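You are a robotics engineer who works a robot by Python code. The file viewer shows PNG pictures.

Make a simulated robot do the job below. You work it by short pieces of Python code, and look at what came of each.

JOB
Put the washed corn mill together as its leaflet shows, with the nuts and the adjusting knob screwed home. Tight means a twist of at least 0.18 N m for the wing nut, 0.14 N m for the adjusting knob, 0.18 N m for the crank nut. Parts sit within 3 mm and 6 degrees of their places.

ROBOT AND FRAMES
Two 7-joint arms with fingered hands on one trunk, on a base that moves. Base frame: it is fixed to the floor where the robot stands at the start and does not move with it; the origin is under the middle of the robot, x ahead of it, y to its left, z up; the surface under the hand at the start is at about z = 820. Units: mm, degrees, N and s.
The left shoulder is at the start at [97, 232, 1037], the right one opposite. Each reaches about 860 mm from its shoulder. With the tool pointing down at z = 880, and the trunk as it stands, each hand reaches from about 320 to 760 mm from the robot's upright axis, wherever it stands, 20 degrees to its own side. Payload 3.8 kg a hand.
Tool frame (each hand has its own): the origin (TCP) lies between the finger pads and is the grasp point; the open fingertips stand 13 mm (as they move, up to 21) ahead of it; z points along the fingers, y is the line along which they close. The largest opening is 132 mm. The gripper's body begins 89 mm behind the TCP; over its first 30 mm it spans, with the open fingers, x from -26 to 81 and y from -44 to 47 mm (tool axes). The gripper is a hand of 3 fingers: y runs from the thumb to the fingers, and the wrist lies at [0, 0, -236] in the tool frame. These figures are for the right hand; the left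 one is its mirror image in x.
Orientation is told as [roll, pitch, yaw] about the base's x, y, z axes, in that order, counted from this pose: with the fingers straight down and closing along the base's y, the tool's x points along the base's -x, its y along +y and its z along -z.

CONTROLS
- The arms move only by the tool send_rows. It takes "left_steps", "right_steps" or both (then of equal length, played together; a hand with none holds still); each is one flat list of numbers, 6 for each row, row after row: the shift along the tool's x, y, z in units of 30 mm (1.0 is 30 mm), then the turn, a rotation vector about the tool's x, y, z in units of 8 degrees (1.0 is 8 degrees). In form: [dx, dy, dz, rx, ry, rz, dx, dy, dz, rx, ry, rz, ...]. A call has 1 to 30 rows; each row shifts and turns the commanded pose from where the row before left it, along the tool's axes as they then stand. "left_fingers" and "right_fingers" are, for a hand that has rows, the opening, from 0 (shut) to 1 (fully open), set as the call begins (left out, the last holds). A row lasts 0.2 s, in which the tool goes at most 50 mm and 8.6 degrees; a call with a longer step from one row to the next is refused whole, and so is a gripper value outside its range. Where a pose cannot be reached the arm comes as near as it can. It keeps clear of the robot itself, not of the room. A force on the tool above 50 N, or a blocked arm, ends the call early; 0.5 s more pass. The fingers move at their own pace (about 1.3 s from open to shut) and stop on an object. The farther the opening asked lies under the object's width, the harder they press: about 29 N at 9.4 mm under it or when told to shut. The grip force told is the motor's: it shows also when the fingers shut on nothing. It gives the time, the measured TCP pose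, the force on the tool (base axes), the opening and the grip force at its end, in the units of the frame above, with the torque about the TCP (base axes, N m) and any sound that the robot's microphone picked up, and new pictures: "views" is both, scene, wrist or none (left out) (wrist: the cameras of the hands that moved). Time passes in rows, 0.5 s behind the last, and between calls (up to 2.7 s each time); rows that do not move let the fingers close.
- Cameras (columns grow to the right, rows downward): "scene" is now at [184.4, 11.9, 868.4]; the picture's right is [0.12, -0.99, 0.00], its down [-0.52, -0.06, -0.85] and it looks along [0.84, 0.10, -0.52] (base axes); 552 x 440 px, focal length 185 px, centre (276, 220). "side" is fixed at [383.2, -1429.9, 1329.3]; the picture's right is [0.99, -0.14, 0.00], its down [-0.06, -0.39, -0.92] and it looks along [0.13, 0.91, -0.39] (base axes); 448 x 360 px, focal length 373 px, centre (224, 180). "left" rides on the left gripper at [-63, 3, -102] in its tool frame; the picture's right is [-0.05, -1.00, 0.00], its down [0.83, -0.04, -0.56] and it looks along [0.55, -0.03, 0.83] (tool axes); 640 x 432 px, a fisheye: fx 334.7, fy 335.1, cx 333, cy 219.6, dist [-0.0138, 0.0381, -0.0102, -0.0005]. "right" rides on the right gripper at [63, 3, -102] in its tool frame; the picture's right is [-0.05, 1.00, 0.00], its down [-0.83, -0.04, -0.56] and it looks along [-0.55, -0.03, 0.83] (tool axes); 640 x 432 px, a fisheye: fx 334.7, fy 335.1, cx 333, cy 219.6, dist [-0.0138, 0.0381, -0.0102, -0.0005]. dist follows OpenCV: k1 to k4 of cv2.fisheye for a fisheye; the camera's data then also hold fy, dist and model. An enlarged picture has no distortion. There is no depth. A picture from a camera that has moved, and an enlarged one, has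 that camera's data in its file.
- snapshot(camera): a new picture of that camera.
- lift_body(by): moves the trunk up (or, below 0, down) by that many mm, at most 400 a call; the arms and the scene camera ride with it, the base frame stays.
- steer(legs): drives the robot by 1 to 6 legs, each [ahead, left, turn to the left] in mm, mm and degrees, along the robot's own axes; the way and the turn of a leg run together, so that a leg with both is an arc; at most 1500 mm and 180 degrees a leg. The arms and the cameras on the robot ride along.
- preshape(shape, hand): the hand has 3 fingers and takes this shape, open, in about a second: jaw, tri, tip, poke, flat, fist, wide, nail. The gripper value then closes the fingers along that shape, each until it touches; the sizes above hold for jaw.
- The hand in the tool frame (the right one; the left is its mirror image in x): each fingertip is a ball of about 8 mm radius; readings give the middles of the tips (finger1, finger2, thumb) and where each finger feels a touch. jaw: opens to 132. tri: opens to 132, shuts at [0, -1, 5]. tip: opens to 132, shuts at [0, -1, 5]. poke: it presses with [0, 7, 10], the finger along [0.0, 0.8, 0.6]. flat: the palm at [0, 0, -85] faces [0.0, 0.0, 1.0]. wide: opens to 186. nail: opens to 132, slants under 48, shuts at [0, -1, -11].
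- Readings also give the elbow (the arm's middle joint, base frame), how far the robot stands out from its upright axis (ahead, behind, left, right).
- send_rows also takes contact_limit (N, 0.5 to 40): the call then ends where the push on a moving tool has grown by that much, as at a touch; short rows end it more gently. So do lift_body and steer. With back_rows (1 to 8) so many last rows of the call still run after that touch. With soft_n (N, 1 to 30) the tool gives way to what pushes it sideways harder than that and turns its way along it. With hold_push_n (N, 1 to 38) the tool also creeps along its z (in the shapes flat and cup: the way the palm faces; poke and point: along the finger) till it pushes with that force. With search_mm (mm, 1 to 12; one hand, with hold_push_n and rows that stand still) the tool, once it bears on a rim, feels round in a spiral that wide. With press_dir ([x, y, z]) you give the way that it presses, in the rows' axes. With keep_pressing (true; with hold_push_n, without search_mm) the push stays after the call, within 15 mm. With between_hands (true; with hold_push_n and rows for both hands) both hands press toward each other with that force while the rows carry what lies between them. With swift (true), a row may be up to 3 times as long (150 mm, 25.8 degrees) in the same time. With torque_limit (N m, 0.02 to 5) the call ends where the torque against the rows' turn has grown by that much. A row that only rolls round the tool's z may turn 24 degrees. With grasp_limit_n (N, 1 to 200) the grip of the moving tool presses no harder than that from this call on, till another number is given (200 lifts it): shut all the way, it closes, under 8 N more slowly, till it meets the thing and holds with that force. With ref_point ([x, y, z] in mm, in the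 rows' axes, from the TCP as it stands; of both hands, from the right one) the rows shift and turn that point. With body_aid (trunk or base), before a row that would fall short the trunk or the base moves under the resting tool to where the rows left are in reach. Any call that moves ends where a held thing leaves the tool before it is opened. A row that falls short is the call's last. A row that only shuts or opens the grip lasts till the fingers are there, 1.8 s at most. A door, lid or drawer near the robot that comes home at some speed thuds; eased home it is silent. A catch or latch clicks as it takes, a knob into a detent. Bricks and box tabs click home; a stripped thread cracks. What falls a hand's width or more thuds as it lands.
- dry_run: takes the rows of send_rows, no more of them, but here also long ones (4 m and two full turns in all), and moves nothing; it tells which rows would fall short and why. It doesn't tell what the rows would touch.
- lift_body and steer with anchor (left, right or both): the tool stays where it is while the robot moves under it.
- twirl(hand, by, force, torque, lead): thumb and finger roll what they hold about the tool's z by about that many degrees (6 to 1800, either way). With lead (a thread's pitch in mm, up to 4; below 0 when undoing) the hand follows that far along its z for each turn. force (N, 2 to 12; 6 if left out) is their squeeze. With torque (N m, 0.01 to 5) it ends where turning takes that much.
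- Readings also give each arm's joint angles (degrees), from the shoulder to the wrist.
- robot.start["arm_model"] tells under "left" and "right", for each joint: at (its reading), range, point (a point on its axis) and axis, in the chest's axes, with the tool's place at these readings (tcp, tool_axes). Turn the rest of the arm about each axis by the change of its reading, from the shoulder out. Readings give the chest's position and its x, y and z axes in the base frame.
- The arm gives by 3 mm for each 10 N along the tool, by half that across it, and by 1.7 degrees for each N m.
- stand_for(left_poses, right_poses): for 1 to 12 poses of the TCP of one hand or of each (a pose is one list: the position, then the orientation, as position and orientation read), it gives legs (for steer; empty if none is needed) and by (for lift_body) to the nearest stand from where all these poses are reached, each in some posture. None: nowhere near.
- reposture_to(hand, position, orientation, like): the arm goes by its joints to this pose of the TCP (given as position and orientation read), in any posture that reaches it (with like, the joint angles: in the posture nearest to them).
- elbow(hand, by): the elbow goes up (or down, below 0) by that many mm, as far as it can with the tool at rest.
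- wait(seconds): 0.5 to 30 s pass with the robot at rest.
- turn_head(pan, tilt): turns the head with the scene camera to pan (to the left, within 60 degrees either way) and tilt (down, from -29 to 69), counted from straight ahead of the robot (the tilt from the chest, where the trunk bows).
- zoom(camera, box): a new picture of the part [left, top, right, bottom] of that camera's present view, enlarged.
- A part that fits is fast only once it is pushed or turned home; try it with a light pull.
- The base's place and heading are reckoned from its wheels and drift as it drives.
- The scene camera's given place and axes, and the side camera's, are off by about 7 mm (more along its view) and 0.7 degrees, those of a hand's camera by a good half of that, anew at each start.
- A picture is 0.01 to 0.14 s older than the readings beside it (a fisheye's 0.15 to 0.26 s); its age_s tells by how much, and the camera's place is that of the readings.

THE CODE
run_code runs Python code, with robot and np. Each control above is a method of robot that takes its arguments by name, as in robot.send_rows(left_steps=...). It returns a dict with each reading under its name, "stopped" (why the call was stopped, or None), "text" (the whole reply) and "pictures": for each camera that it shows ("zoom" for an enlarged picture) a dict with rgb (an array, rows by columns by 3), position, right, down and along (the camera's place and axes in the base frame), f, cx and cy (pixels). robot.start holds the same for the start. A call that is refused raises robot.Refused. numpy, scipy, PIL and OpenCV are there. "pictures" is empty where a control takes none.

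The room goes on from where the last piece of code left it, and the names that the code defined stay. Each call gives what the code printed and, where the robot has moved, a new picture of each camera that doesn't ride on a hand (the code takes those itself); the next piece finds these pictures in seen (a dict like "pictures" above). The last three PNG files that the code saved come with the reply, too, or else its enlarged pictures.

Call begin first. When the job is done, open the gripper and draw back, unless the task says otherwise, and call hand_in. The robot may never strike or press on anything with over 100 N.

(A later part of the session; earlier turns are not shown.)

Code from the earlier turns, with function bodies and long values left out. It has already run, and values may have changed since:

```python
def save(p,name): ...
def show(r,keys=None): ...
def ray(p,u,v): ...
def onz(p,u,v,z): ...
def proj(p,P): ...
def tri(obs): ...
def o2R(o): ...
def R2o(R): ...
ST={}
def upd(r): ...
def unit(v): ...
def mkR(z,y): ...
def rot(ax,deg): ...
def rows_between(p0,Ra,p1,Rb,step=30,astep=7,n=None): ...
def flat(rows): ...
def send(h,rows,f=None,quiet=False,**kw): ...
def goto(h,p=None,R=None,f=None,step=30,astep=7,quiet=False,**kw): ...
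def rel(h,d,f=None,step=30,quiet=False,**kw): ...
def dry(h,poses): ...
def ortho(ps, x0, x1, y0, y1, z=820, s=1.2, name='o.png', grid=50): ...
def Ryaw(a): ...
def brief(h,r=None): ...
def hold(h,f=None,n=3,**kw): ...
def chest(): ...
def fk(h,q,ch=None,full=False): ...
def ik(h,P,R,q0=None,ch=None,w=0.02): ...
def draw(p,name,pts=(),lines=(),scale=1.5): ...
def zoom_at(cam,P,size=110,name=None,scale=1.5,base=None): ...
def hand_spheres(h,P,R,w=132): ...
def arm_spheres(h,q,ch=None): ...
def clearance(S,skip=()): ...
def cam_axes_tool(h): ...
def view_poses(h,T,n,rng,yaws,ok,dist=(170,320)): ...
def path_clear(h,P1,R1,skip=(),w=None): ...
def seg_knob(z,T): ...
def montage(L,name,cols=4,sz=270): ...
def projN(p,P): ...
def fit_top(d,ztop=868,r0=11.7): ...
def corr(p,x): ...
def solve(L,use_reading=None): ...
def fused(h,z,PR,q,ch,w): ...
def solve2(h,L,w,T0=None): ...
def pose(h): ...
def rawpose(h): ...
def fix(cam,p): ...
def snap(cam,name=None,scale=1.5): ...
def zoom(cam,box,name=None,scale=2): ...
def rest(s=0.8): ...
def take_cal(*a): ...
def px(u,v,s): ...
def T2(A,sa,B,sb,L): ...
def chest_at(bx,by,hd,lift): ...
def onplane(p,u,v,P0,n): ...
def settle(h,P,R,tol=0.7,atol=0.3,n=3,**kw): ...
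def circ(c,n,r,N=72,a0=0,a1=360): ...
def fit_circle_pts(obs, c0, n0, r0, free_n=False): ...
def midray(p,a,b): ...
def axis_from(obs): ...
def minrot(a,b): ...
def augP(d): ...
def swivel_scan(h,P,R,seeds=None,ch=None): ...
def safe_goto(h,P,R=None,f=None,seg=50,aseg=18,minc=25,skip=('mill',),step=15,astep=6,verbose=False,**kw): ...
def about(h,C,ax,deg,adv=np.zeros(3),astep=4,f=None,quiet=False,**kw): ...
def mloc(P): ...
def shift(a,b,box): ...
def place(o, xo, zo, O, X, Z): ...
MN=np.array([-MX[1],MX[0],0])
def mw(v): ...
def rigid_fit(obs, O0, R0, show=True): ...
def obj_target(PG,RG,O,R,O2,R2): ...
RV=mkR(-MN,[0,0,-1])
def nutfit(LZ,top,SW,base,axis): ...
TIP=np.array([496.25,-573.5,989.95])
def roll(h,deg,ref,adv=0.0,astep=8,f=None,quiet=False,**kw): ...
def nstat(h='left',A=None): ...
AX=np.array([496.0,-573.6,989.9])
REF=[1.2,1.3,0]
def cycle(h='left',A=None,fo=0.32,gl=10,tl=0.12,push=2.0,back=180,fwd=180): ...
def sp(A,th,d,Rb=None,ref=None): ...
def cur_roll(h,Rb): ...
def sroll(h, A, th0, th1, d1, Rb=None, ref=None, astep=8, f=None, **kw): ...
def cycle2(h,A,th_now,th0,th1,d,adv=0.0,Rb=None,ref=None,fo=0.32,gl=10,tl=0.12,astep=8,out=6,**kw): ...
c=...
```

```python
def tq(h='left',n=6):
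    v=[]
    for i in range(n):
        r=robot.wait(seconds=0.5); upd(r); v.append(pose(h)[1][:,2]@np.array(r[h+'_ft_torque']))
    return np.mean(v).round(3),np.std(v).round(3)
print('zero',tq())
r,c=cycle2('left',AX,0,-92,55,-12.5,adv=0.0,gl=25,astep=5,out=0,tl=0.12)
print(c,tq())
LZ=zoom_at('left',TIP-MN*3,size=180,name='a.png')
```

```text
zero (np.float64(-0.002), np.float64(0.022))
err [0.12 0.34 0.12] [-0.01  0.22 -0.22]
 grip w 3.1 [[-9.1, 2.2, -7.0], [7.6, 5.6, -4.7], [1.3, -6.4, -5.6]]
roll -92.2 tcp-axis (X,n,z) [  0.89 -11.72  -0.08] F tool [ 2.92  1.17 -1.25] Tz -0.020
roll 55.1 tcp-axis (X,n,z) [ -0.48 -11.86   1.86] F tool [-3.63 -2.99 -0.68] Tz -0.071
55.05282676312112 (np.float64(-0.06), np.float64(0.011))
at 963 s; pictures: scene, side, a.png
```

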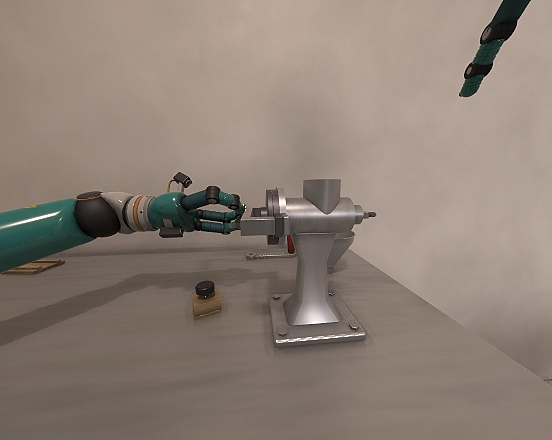

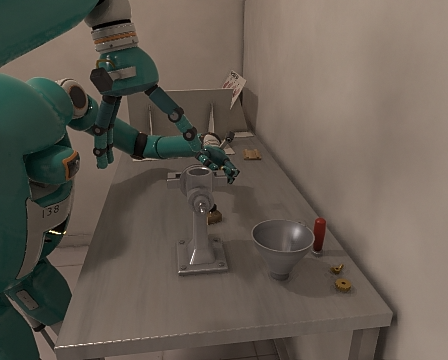

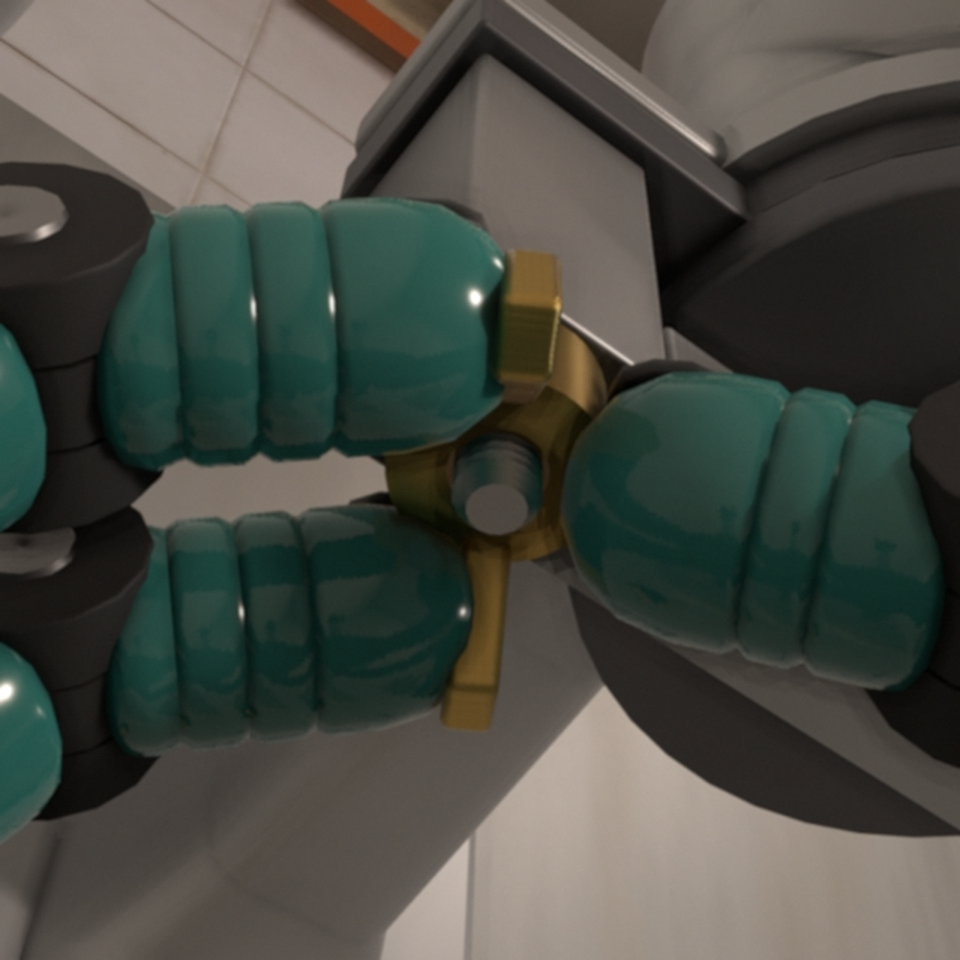

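```python
def tighten(h,ref,target,step=6,maxdeg=40,n=4):
    tot=0
    while tot<maxdeg:
        r=roll(h,step,ref,astep=2,quiet=True,torque_limit=0.15); tot+=step
        t=tq(h,n); print(' +%d'%tot,'roll %.1f'%cur_roll(h,RV),'T',t,'F',np.round(ST[h+'_mean force'],1),'w',ST[h+'_gripper_width'],'g',ST[h+'_grip_force'],'stop' if r['stopped'] else '')
        if -t[0]>=target: return True
    return False
ok=tighten('left',REF,0.24,step=7,maxdeg=35)
LZ=zoom_at('left',TIP-MN*3,size=180,name='a.png')
```

```text
+7 roll 61.9 T (np.float64(-0.04), np.float64(0.012)) F [-2.1  0.9  4.7] w 2.9 g 25.3 
 +14 roll 69.0 T (np.float64(-0.043), np.float64(0.029)) F [-3.   2.5  2.4] w 2.7 g 25.4 
 +21 roll 75.8 T (np.float64(-0.078), np.float64(0.015)) F [-3.1  0.9  2.6] w 2.7 g 25.1 
 +28 roll 83.1 T (np.float64(-0.065), np.float64(0.011)) F [-3.1  0.2  2.2] w 2.7 g 25.6 
 +35 roll 90.0 T (np.float64(-0.074), np.float64(0.011)) F [-3.   0.3  2.9] w 2.7 g 25.2
at 978 s; pictures: scene, side, a.png
```

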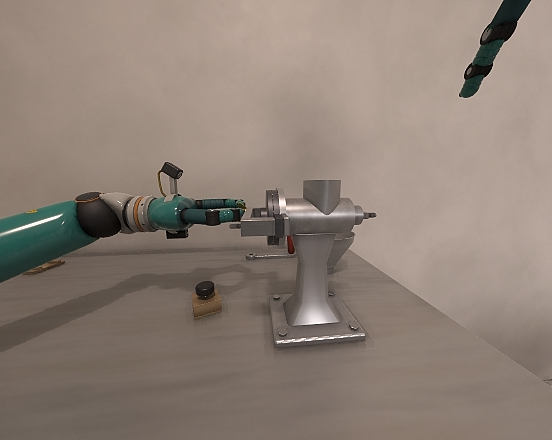

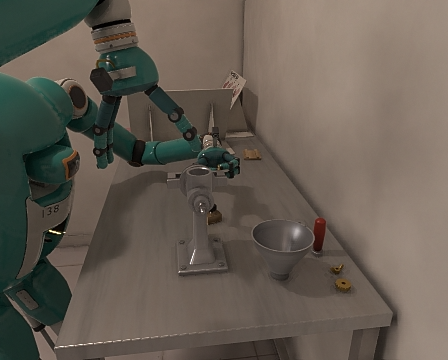

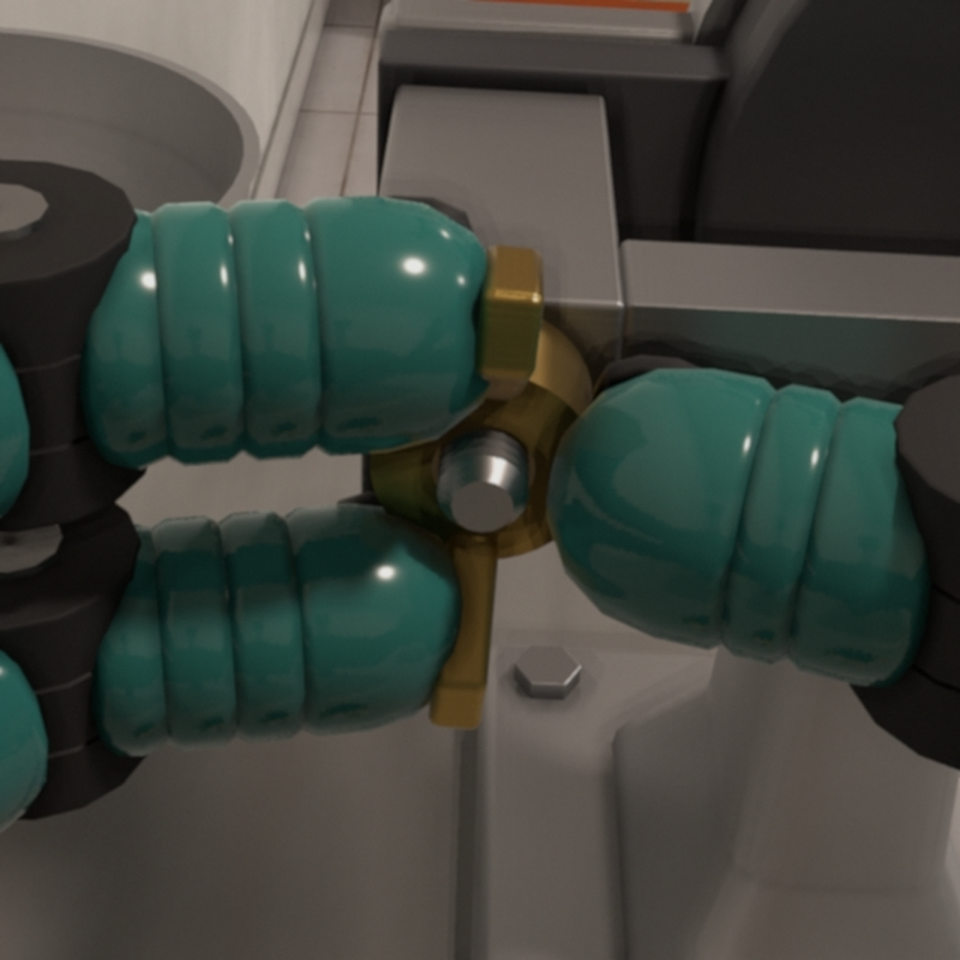

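```python
r,c=cycle2('left',AX,90,-90,30,-12.8,adv=0.0,gl=25,astep=4.2,tl=0.16)
print(c,tq())
LZ=zoom_at('left',TIP-MN*3,size=180,name='a.png')
```

```text
err [-0.27 -0.03  0.02] [-0.05 -0.    0.07]
 grip w 3.1 [[-8.9, 1.8, -6.8], [7.2, 3.7, -6.1], [1.7, -6.8, -6.1]]
roll -90.1 tcp-axis (X,n,z) [  0.71 -12.73  -0.76] F tool [ 2.89  0.08 -1.08] Tz -0.061
roll 6.9 tcp-axis (X,n,z) [ -0.04 -12.12   0.2 ] F tool [ 2.93 -0.76 -1.33] Tz -0.141
  STOP stopped in row 25 (left hand): the torque grew by the amount asked; the commanded pose is now the measured one
6.906472428413025 (np.float64(-0.108), np.float64(0.018))
at 1005 s; pictures: scene, side, a.png
```

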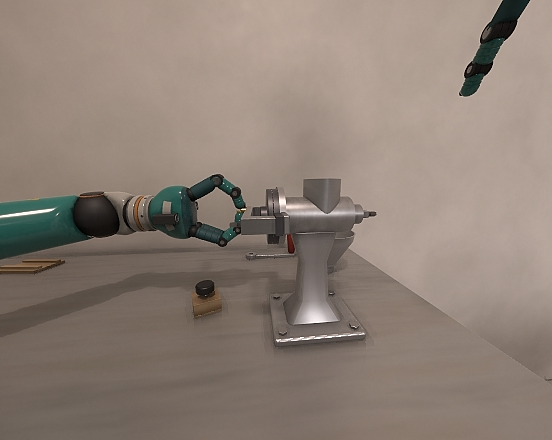

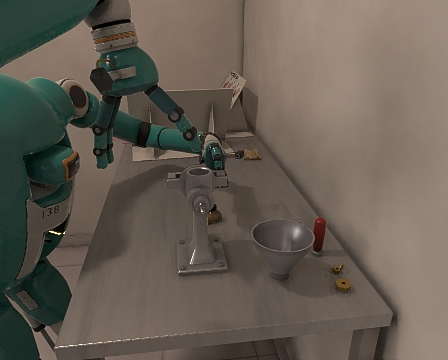

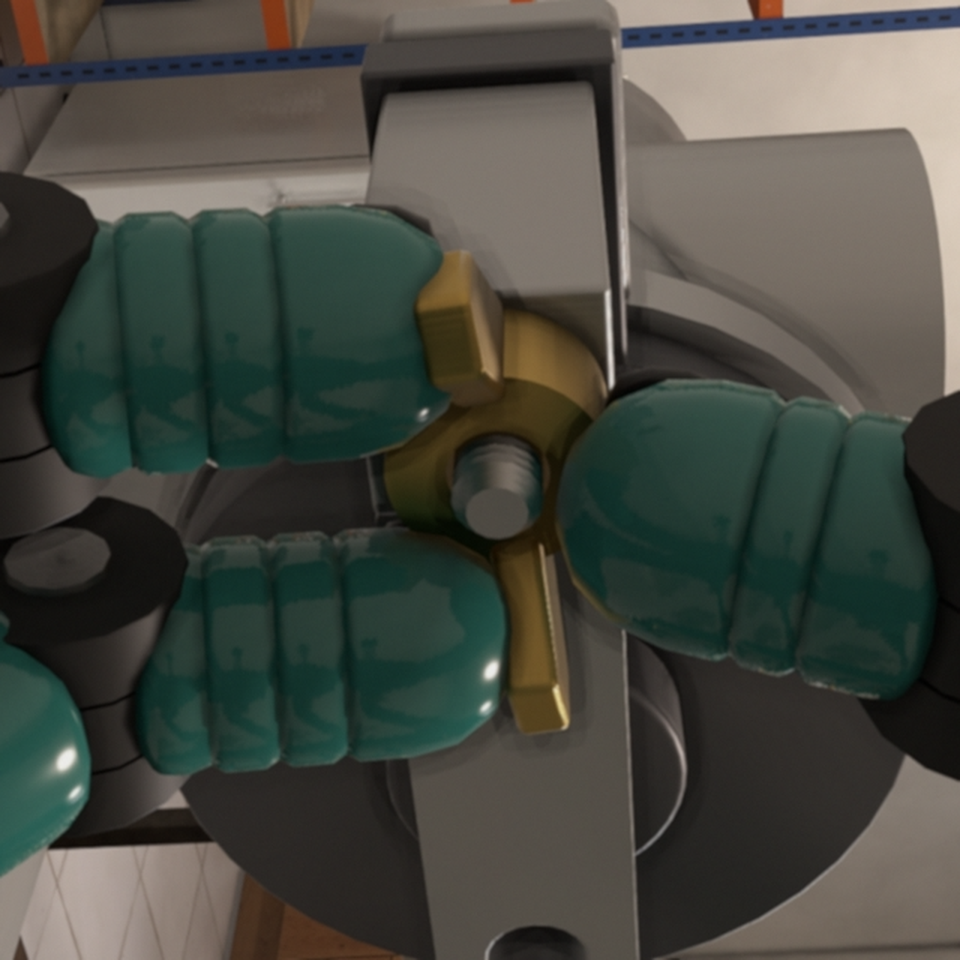

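```python
ok=tighten('left',REF,0.235,step=5,maxdeg=25)
LZ=zoom_at('left',TIP-MN*3,size=180,name='a.png')
```

```text
+5 roll 11.7 T (np.float64(-0.194), np.float64(0.019)) F [-2.9  3.   0.8] w 1.8 g 25.1 
 +10 roll 16.8 T (np.float64(-0.223), np.float64(0.031)) F [-2.4  2.9  0.8] w 1.7 g 25.2 
 +15 roll 21.8 T (np.float64(-0.221), np.float64(0.016)) F [-2.8  2.6  3.1] w 1.7 g 25.1 
 +20 roll 26.7 T (np.float64(-0.246), np.float64(0.018)) F [-2.7  2.7  0.6] w 1.8 g 24.7
at 1017 s; pictures: scene, side, a.png
```

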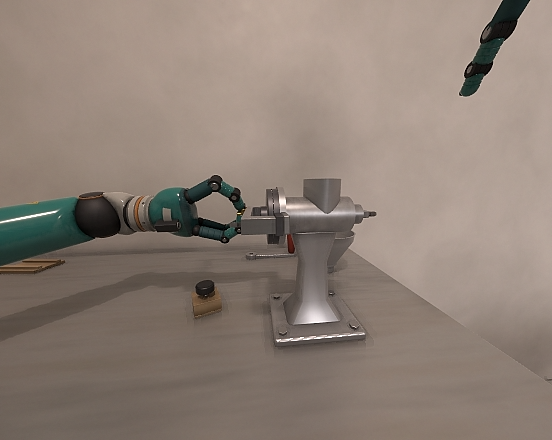

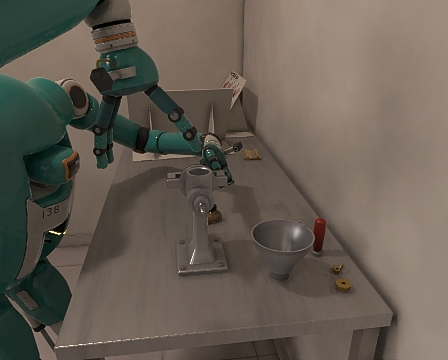

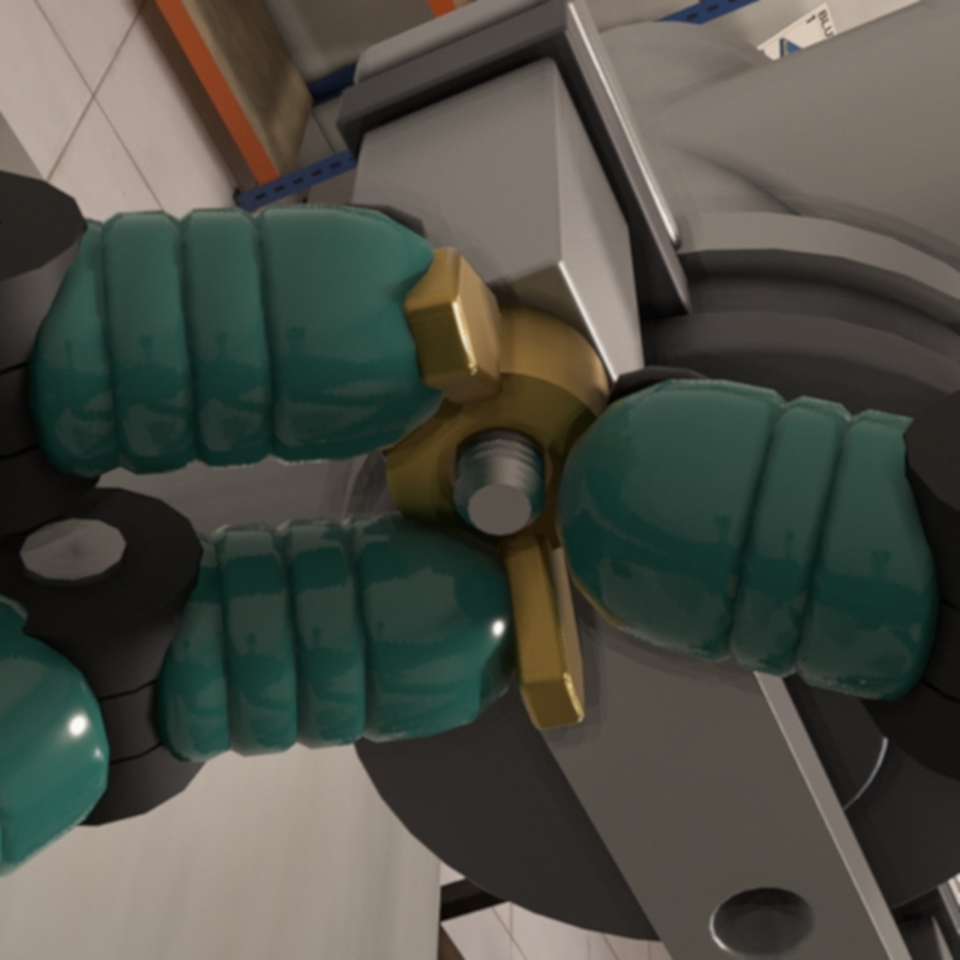

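```python
ok=tighten('left',REF,0.27,step=5,maxdeg=15,n=6)
hold('left',f=0.32,n=5,quiet=True); rel('left',MN*12,step=3,quiet=True); rel('left',MN*50,step=15); rest()
print(tq())
c=cur_roll('left',RV)
r=goto('left',mw([30,110,0]),RV); rest()
SW=zoom_at('scene',mw([0,45,0]),size=60,name='b.png')
LZ=zoom_at('left',mw([20,46,0]),size=330,name='a.png')
```

```text
+5 roll 31.5 T (np.float64(-0.222), np.float64(0.012)) F [0.2 1.9 0.2] w 1.8 g 25.0 
 +10 roll 36.5 T (np.float64(-0.246), np.float64(0.029)) F [-0.4  1.8 -0.1] w 2.0 g 25.1 
 +15 roll 41.6 T (np.float64(-0.231), np.float64(0.042)) F [-0.2  0.3 -0.3] w 1.8 g 25.2 
left: p=[ 493.5 -522.7  989.2] o=[-90.2 -42.1   0.9] F=[-0.4  0.1  0.2] T=[ 0.03 -0.02  0.  ] w=41.0 g=0.1 q=[  27   56   -4  104  -42   53 -118] | stops so far: 1
(np.float64(-0.0), np.float64(0.026))
left: p=[ 468.8 -524.   989.2] o=[-89.8   0.    1. ] F=[-0.1  0.6  1.3] T=[0.02 0.   0.01] w=41.0 g=0.0 q=[ 24  65 -11 110 -29  45 -86] | stops so far: 1
at 1040 s; pictures: scene, side, b.png, a.png
```

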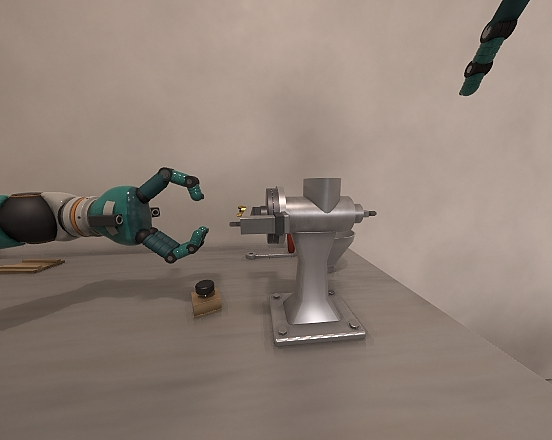

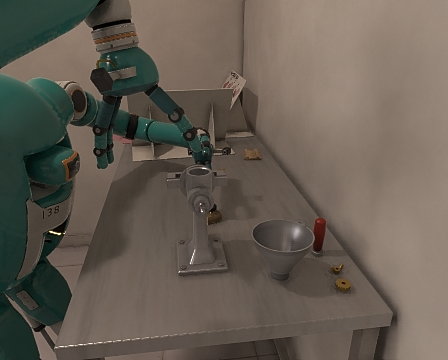

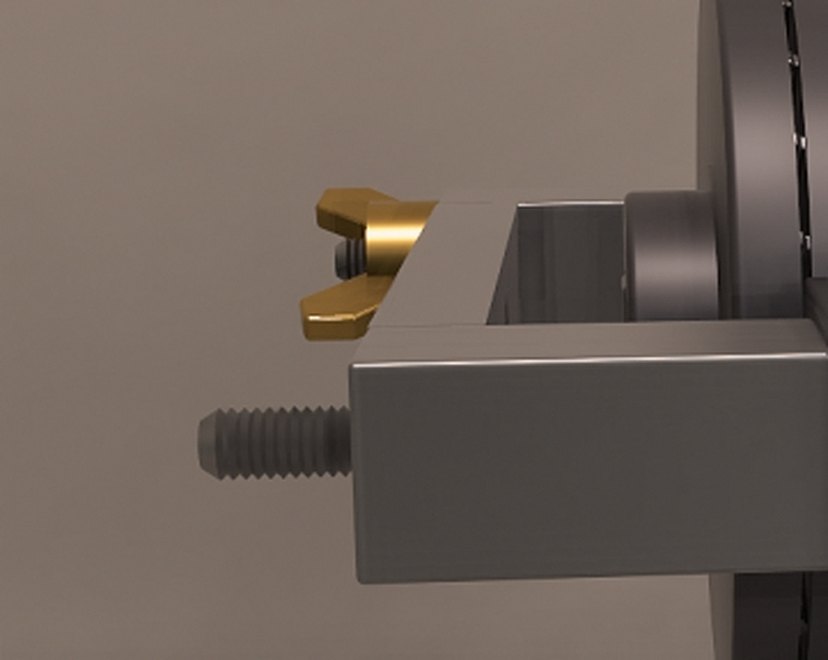

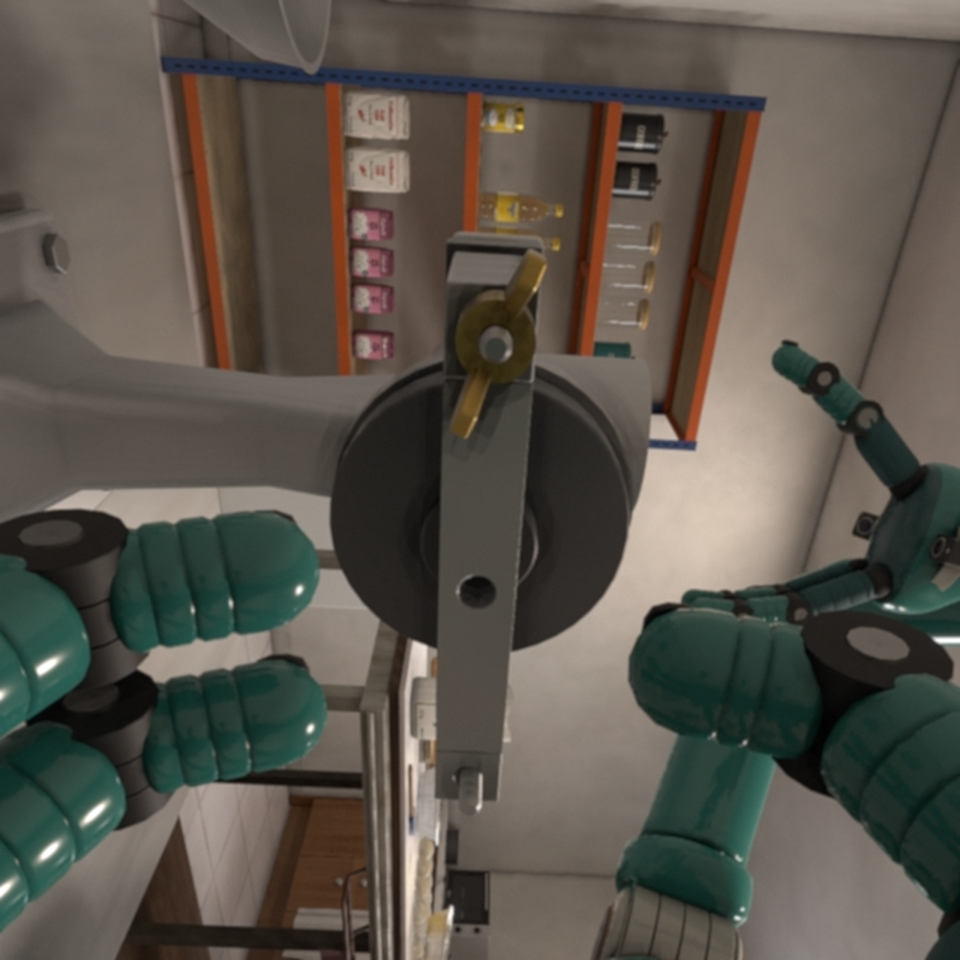

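```python
P,R=sp(AX,20,5); r=goto('left',P,R,f=0.25,step=15); rest()
P,R=sp(AX,20,-12.3); goto('left',P,R,step=2,contact_limit=5,quiet=True); rest(0.5); settle('left',P,R,tol=0.6,atol=0.8,n=2)
r=hold('left',f=0.0,n=6,grasp_limit_n=200); rest(0.5); print(tq())
r=roll('left',18,REF,astep=3,torque_limit=0.25); print(tq())
ok=tighten('left',REF,0.28,step=8,maxdeg=40,n=6)
LZ=zoom_at('left',TIP-MN*3,size=180,name='a.png')
```

```text
left: p=[ 496.5 -568.5  991.6] o=[-90.1 -20.3   1.3] F=[0.2 0.2 0. ] T=[ 0.01 -0.03 -0.01] w=31.6 g=0.0 q=[ 33  58 -15 105 -39  44 -98] | stops so far: 1
err [-0.24 -0.21  0.17] [-0.14 -0.12 -0.21]
left: p=[ 496.1 -585.6  990.5] o=[-90.3 -20.1   0.7] F=[-0.3  0.   0.8] T=[-0.06  0.   -0.03] w=2.6 g=29.4 q=[ 36  57 -17 105 -41  43 -97] | left_touch: [[-9.0, 3.4, -8.5], [10.0, 2.9, -7.2], [-0.1, -7.3, -5.8]] | stops so far: 1
(np.float64(0.007), np.float64(0.021))
left: p=[ 495.7 -584.6  990.7] o=[-90.3 -34.9   1. ] F=[ 0.4 -0.1  1.1] T=[-0.04  0.13 -0.03] w=1.4 g=29.5 q=[  35   54  -15  105  -44   44 -110] | left_touch: [[-11.5, 3.1, -6.8], [6.5, 2.2, -3.0], [-0.1, -6.5, -5.5]] | stops so far: 1 | stopped in row 6 (left hand): the torque grew by the amount asked; the commanded pose is now the measured one
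(np.float64(-0.116), np.float64(0.013))
 +8 roll 39.6 T (np.float64(-0.176), np.float64(0.017)) F [ 0.3  0.4 -0. ] w 1.4 g 29.3 stop
 +16 roll 44.7 T (np.float64(-0.193), np.float64(0.018)) F [-0.1  0.4  0.1] w 1.5 g 28.7 stop
 +24 roll 48.9 T (np.float64(-0.188), np.float64(0.017)) F [ 0.3 -0.1 -0.1] w 1.3 g 29.2 stop
 +32 roll 51.3 T (np.float64(-0.178), np.float64(0.022)) F [-0.  -0.1 -0.2] w 1.2 g 29.4 stop
 +40 roll 53.6 T (np.float64(-0.173), np.float64(0.016)) F [0.  0.2 0.4] w 0.8 g 29.1 stop
at 1077 s; pictures: scene, side, a.png
```

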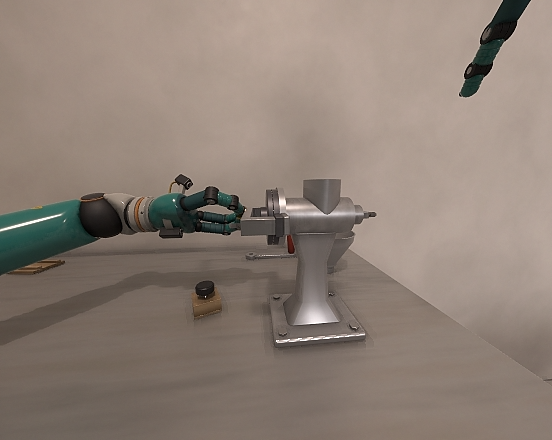

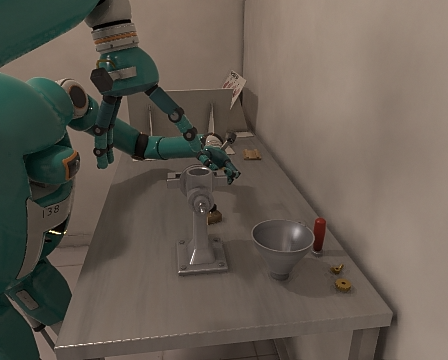

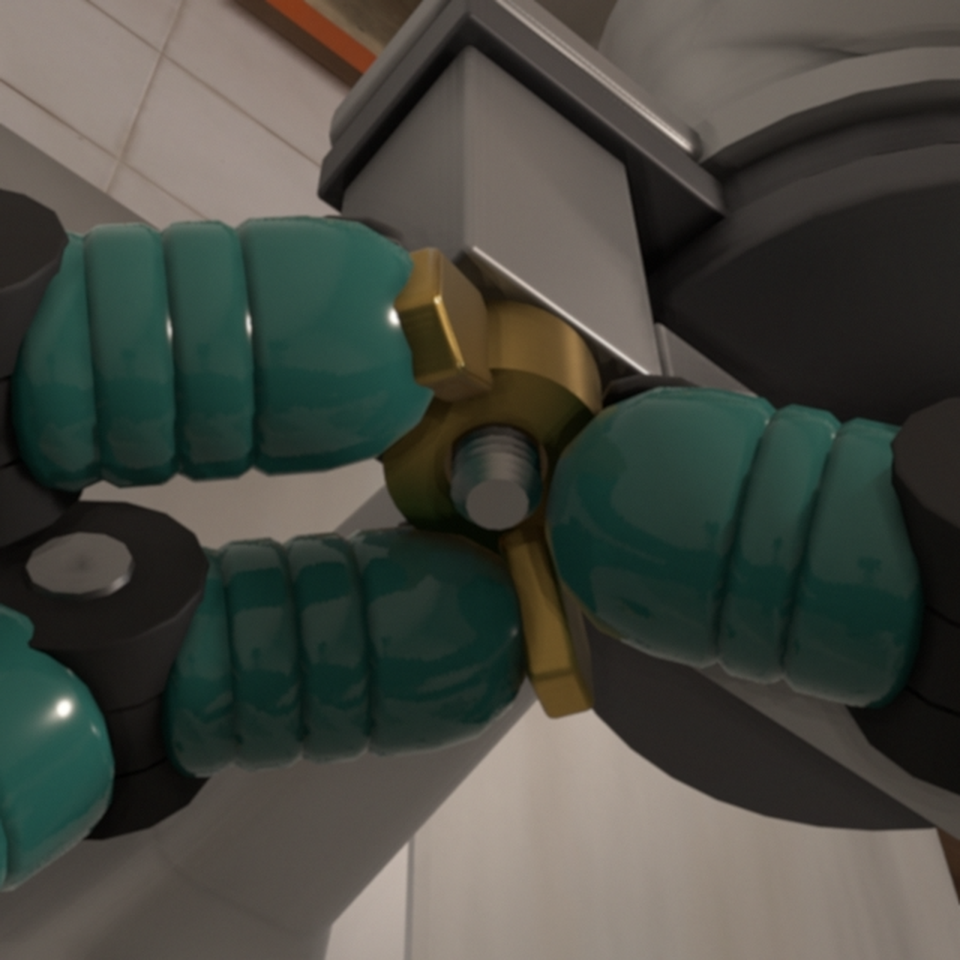

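```python
hold('left',f=0.3,n=5,quiet=True); rel('left',MN*12,step=3,quiet=True); rel('left',MN*60,step=15); rest()
W2=np.array([729,-786,818.]); CN=np.array([716,-845,818.]); CH=np.array([685,-565,825.])
for (bx,by,hd) in [(-19,-575,15),(-19,-575,30),(0,-600,20),(0,-600,30),(20,-575,30),(40,-560,25),(-15,-640,20),(-15,-640,30)]:
  for lift in [103,30]:
    ch=chest_at(bx,by,hd,lift); o=[]
    for W in [W2,CN,CH]:
        q,e=ik('right',W,Ryaw(0),q0=np.array([100,60,-70,60,90,-90,-20.]),ch=ch); o.append((round(float(e),1),round(float(q[3]))))
    print(bx,by,hd,lift,o)
```

```text
left: p=[ 493.9 -513.8  989.4] o=[-90.9 -53.8  -0.1] F=[ 0.3 -0.4  0.1] T=[ 0.01  0.03 -0.02] w=39.5 g=0.1 q=[  27   54   -2  102  -43   58 -130] | stops so far: 1
-19 -575 15 103 [(12.3, 11), (6.1, 11), (10.1, 11)]
-19 -575 15 30 [(0.0, 36), (0.0, 43), (0.0, 40)]
-19 -575 30 103 [(0.0, 47), (0.0, 50), (0.0, 54)]
-19 -575 30 30 [(0.0, 62), (0.0, 64), (0.0, 70)]
0 -600 20 103 [(0.0, 37), (0.0, 45), (0.0, 33)]
0 -600 20 30 [(0.0, 58), (0.0, 63), (0.0, 57)]
0 -600 30 103 [(0.0, 57), (0.0, 61), (0.0, 58)]
0 -600 30 30 [(0.0, 70), (0.0, 73), (0.0, 73)]
20 -575 30 103 [(0.0, 65), (0.0, 68), (0.0, 70)]
20 -575 30 30 [(0.0, 77), (0.0, 78), (0.0, 82)]
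40 -560 25 103 [(0.0, 67), (0.0, 69), (0.0, 71)]
40 -560 25 30 [(0.0, 79), (0.0, 80), (0.0, 84)]
-15 -640 20 103 [(0.8, 11), (0.0, 35), (10.8, 11)]
-15 -640 20 30 [(0.0, 49), (0.0, 57), (0.0, 39)]
-15 -640 30 103 [(0.0, 49), (0.0, 56), (0.0, 42)]
-15 -640 30 30 [(0.0, 65), (0.0, 69), (0.0, 61)]
at 1083 s; pictures: scene, side
```

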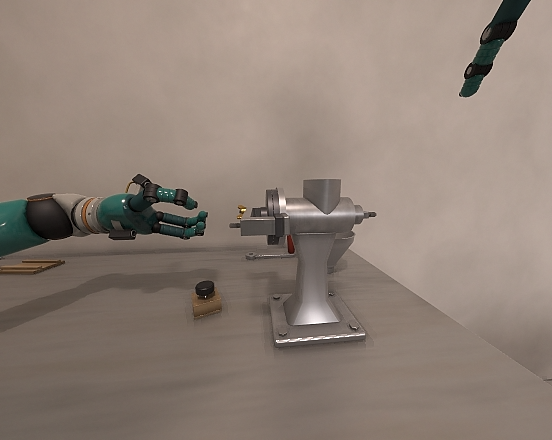

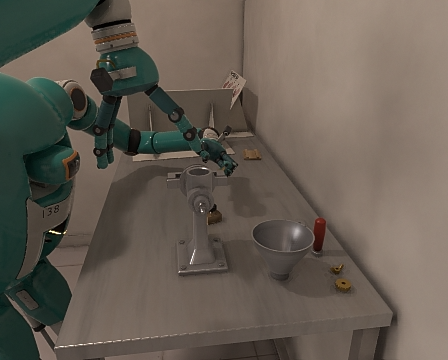

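```python
r=goto('left',np.array([470,-480,1020.]),RV)
r=safe_goto('left',np.array([400,-450,1090.]),Ryaw(-15),f=0.3)
print(ST['left_elbow'],ST['right_elbow'],pose('right')[0])
def rotabout(P,deg,c=None):
    c=np.array(ST['robot x, y, heading'][:2]+[0]) if c is None else c
    return c+rot([0,0,1],deg)@(np.array(P)-c)
for d in [15,30,43]:
    print(d,[rotabout(P,d).round(0) for P in [ST['left_elbow'],pose('left')[0],ST['right_elbow'],pose('right')[0]]])
```

```text
left: p=[ 469.3 -479.7 1018.5] o=[-89.9  -0.2   0.9] F=[-0.2  0.2 -0.3] T=[0.01 0.02 0.01] w=39.5 g=0.0 q=[ 18  70  -3 109 -24  51 -86] | stops so far: 1
left: p=[ 400.2 -449.8 1090.5] o=[  0.1   0.1 -14.9] F=[-0.1  0.   0.4] T=[ 0.01 -0.01 -0.03] w=39.5 g=0.0 q=[ 99  79 -44 121 -65 109 -18] | stops so far: 1
   elbow [357.1, -174.0, 1219.3] (202.5, 'leaf2')
[357.1, -174.0, 1219.3] [135.4, -1081.3, 1268.4] [ 356.16 -875.09 1149.32]
15 [array([ 241.,  -90., 1219.]), array([ 354., -345., 1090.]), array([  261., -1024.,  1268.]), array([ 421., -768., 1149.])]
30 [array([ 106.,  -40., 1219.]), array([ 282., -256., 1090.]), array([ 368., -936., 1268.]), array([ 456., -647., 1149.])]
43 [array([ -17.,  -25., 1219.]), array([ 203., -197., 1090.]), array([ 439., -840., 1268.]), array([ 460., -538., 1149.])]
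at 1091 s; pictures: scene, side
```

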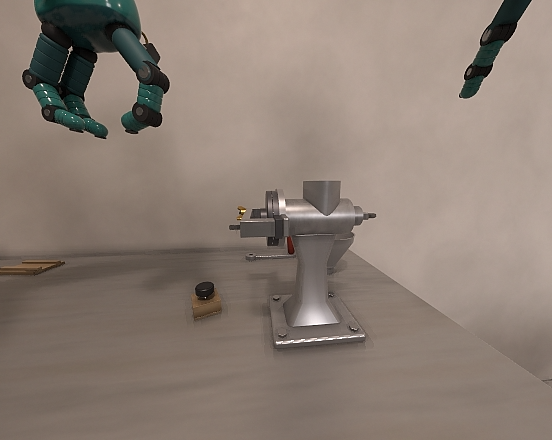

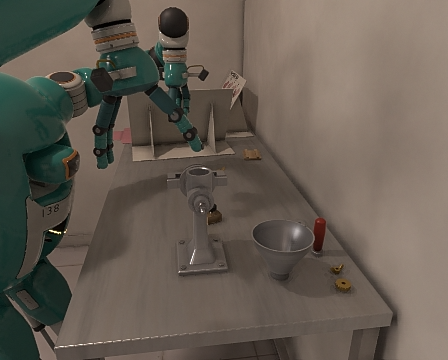

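```python
r=robot.steer(legs=[[0,0,43]]); upd(r); print(r['stopped'],r['robot x, y, heading']); brief('right'); print(r['right_elbow'])
r=robot.turn_head(pan=-40,tilt=15); upd(r)
r=robot.preshape(shape='nail',hand='right'); upd(r)
print(R2o(pose('right')[1]))
for yaw in [0,45,90,135,180,-135,-90,-45]:
    q,e=ik('right',np.array([690,-800,1000.]),Ryaw(yaw)); print(yaw,q.round(0),round(float(e),1))
```

```text
None [-19.6, -576.6, 27.7]
right: p=[ 458.8 -543.5 1149.1] o=[-12.    0.  117.8] F=[0.6 0.4 0.7] T=[ 0.   -0.01 -0.01] w=131.8 g=0.0 q=[ 118   74  -59  112  108 -104 -112] | stops so far: 1
[434.9, -840.4, 1273.3]
[-12.03  -0.04 117.81]
0 [105.  88. -86.  67. 105. -90. -61.] 0.0
45 [ 104.   88.  -85.   67.  105.  -91. -106.] 0.0
90 [ 101.   88.  -81.   67.  103.  -92. -151.] 0.0
135 [  85.   91.  -59.   83.   90.  -92. -172.] 47.6
180 [ 149.   90. -147.  109.   74.  -61. -172.] 129.0
-135 [ 122.   87. -113.   67.  -65.   84. -108.] 0.0
-90 [ 119.   88. -108.   67.  -67.   85. -153.] 0.0
-45 [106.  88. -87.  67. 106. -90. -16.] 0.0
at 1096 s; pictures: scene, side
```

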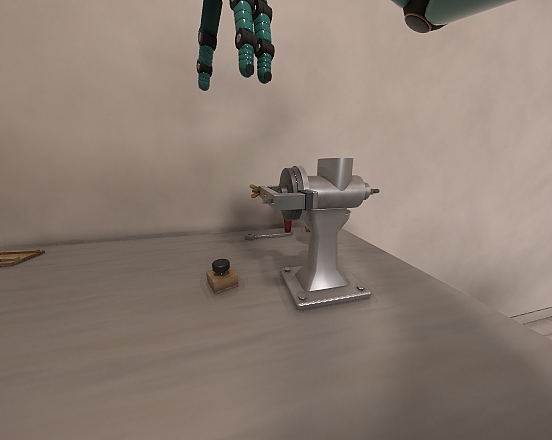

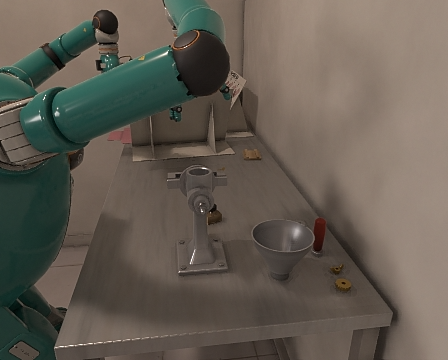

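```python
r=safe_goto('right',np.array([560,-680,1140.]),Ryaw(80),f=0.3)
r=safe_goto('right',np.array([690,-770,1030.]),Ryaw(60),minc=15); rest()
RA=snap('right','a.png')
RZ=zoom_at('right',np.array([715,-790,830.]),size=200,name='b.png')
```

```text
right: p=[ 560.6 -681.5 1137.4] o=[ 0.2  0.1 80.2] F=[ 0.3 -0.2  0.2] T=[-0.01  0.    0.  ] w=39.9 g=0.2 q=[ 112   87  -64   91  108 -112 -107] | stops so far: 1
   elbow [415.7, -908.8, 1254.8] (132.1, 'mill')
right: p=[ 688.7 -772.8 1031.3] o=[-0.1 -0.2 59.7] F=[ 0.5  0.  -1. ] T=[-0.02  0.02  0.  ] w=39.9 g=0.1 q=[  99   84  -70   65   98  -99 -117] | stops so far: 1
   elbow [427.0, -906.4, 1216.5] (110.6, 'mill')
at 1106 s; pictures: scene, side, a.png, b.png
```

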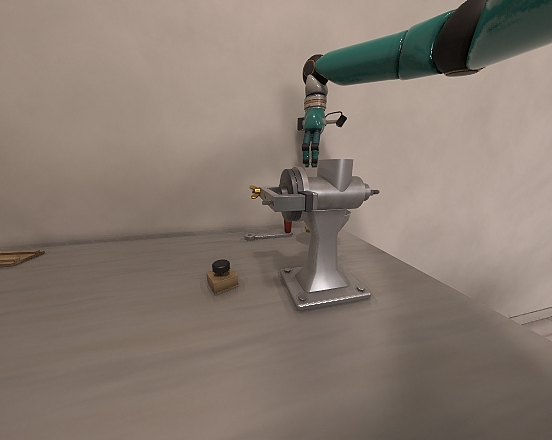

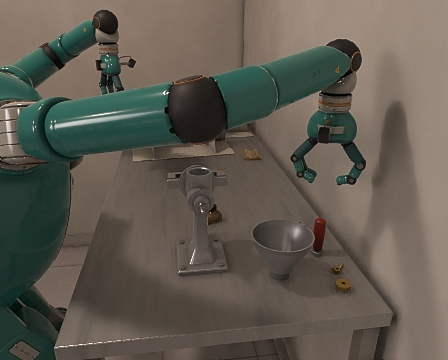

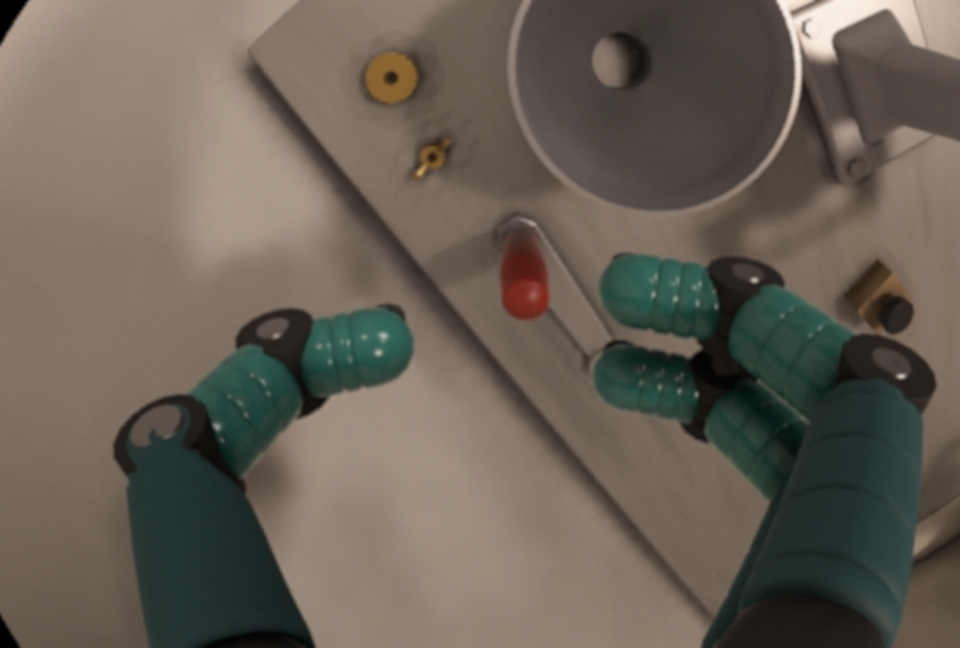

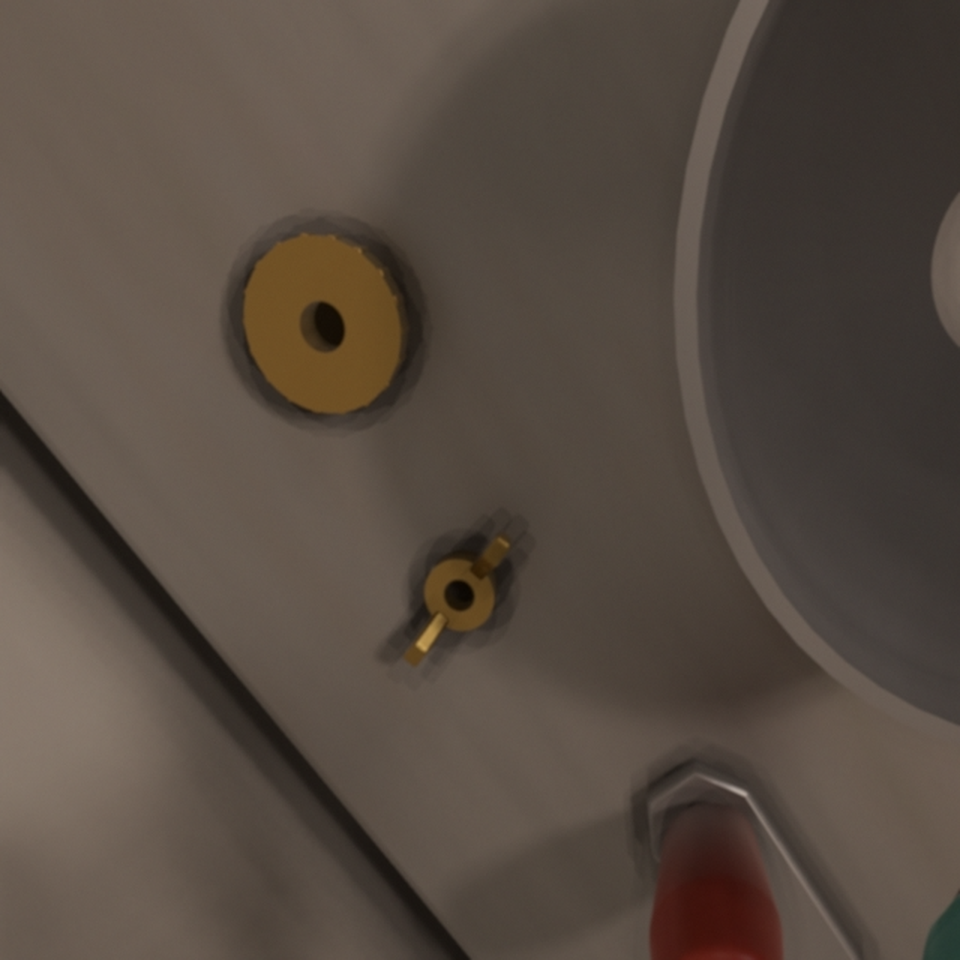

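```python
print('hole',onz(RZ,*px(459,595,1.5),828.7),'wings',onz(RZ,*px(505,541,1.5),834.5),onz(RZ,*px(413,661,1.5),834.5))
print('cranknut',onz(RZ,*px(323,326,1.5),834), onz(RZ,*px(244,315,1.5),834), onz(RZ,*px(402,335,1.5),834))
print('table edge',onz(RZ,*px(2,392,1.5),819.7),onz(RZ,*px(468,958,1.5),819.7), 'wall bottom?',onz(RZ,*px(0,420,1.5),819.7))
SD=snap('side','c.png',scale=2)
SZ=zoom_at('side',np.array([680,-780,870.]),size=130,name='a.png')
rim=[onz(RA,*px(u,v,1.5),945) for u,v in [(509,60),(540,160),(660,212),(760,170),(803,70)]]
print(np.round(rim,1))
print('handle top',onz(RA,*px(526,298,1.5),915),onz(RA,*px(502,298,1.5),915),'handle base',onz(RZ,*px(700,820,1.5),828))
```

```text
hole [ 732.2  -785.26  828.7 ] wings [ 715.96 -789.5   834.5 ] [ 747.74 -780.36  834.5 ]
cranknut [ 722.08 -840.33  834.  ] [ 733.61 -850.04  834.  ] [ 710.25 -830.82  834.  ]
table edge [ 789.15 -868.22  819.7 ] [ 788.89 -709.42  819.7 ] wall bottom? [ 793.56 -864.8   819.7 ]
[[ 658.1 -816.   945. ]
 [ 668.9 -777.7  945. ]
 [ 637.9 -734.2  945. ]
 [ 590.9 -729.5  945. ]
 [ 556.1 -759.7  945. ]]
handle top [ 713.43 -713.43  915.  ] [ 723.51 -719.91  915.  ] handle base [ 715.9  -712.26  828.  ]
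at 1106 s; pictures: c.png, a.png
```

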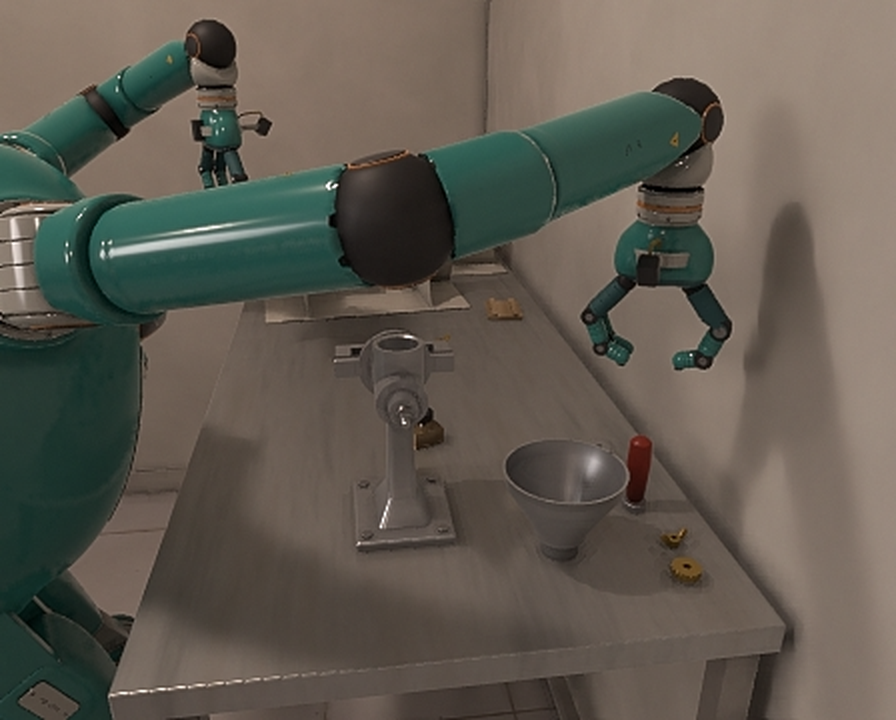

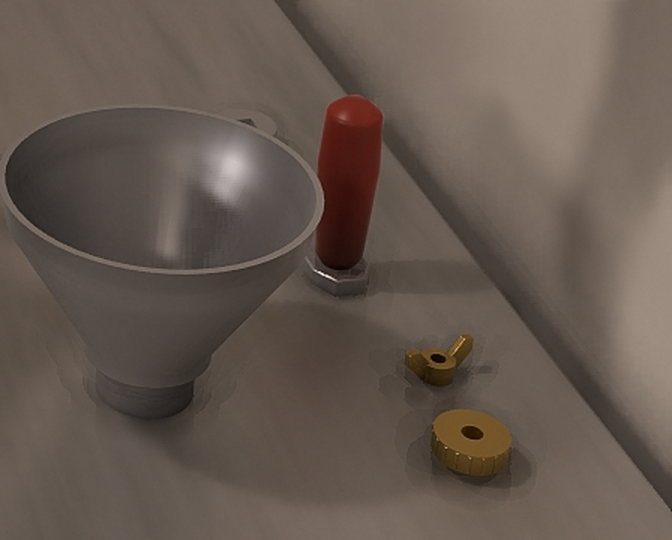

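```python
r=goto('right',np.array([650,-720,1080.]),Ryaw(80)); rest()
RB2=snap('right','a.png')
RZ2=zoom_at('right',np.array([603,-787,930.]),size=330,name='b.png')
SZ2=zoom_at('side',np.array([603,-787,880.]),size=90,name='c.png',scale=2)
```

```text
right: p=[ 651.  -718.3 1079.6] o=[-0.3 -0.1 80.1] F=[0.9 0.3 0.2] T=[ 0.02  0.   -0.04] w=39.9 g=0.0 q=[ 104   84  -66   74   99 -106 -125] | stops so far: 1
at 1108 s; pictures: scene, side, a.png, b.png, c.png
```

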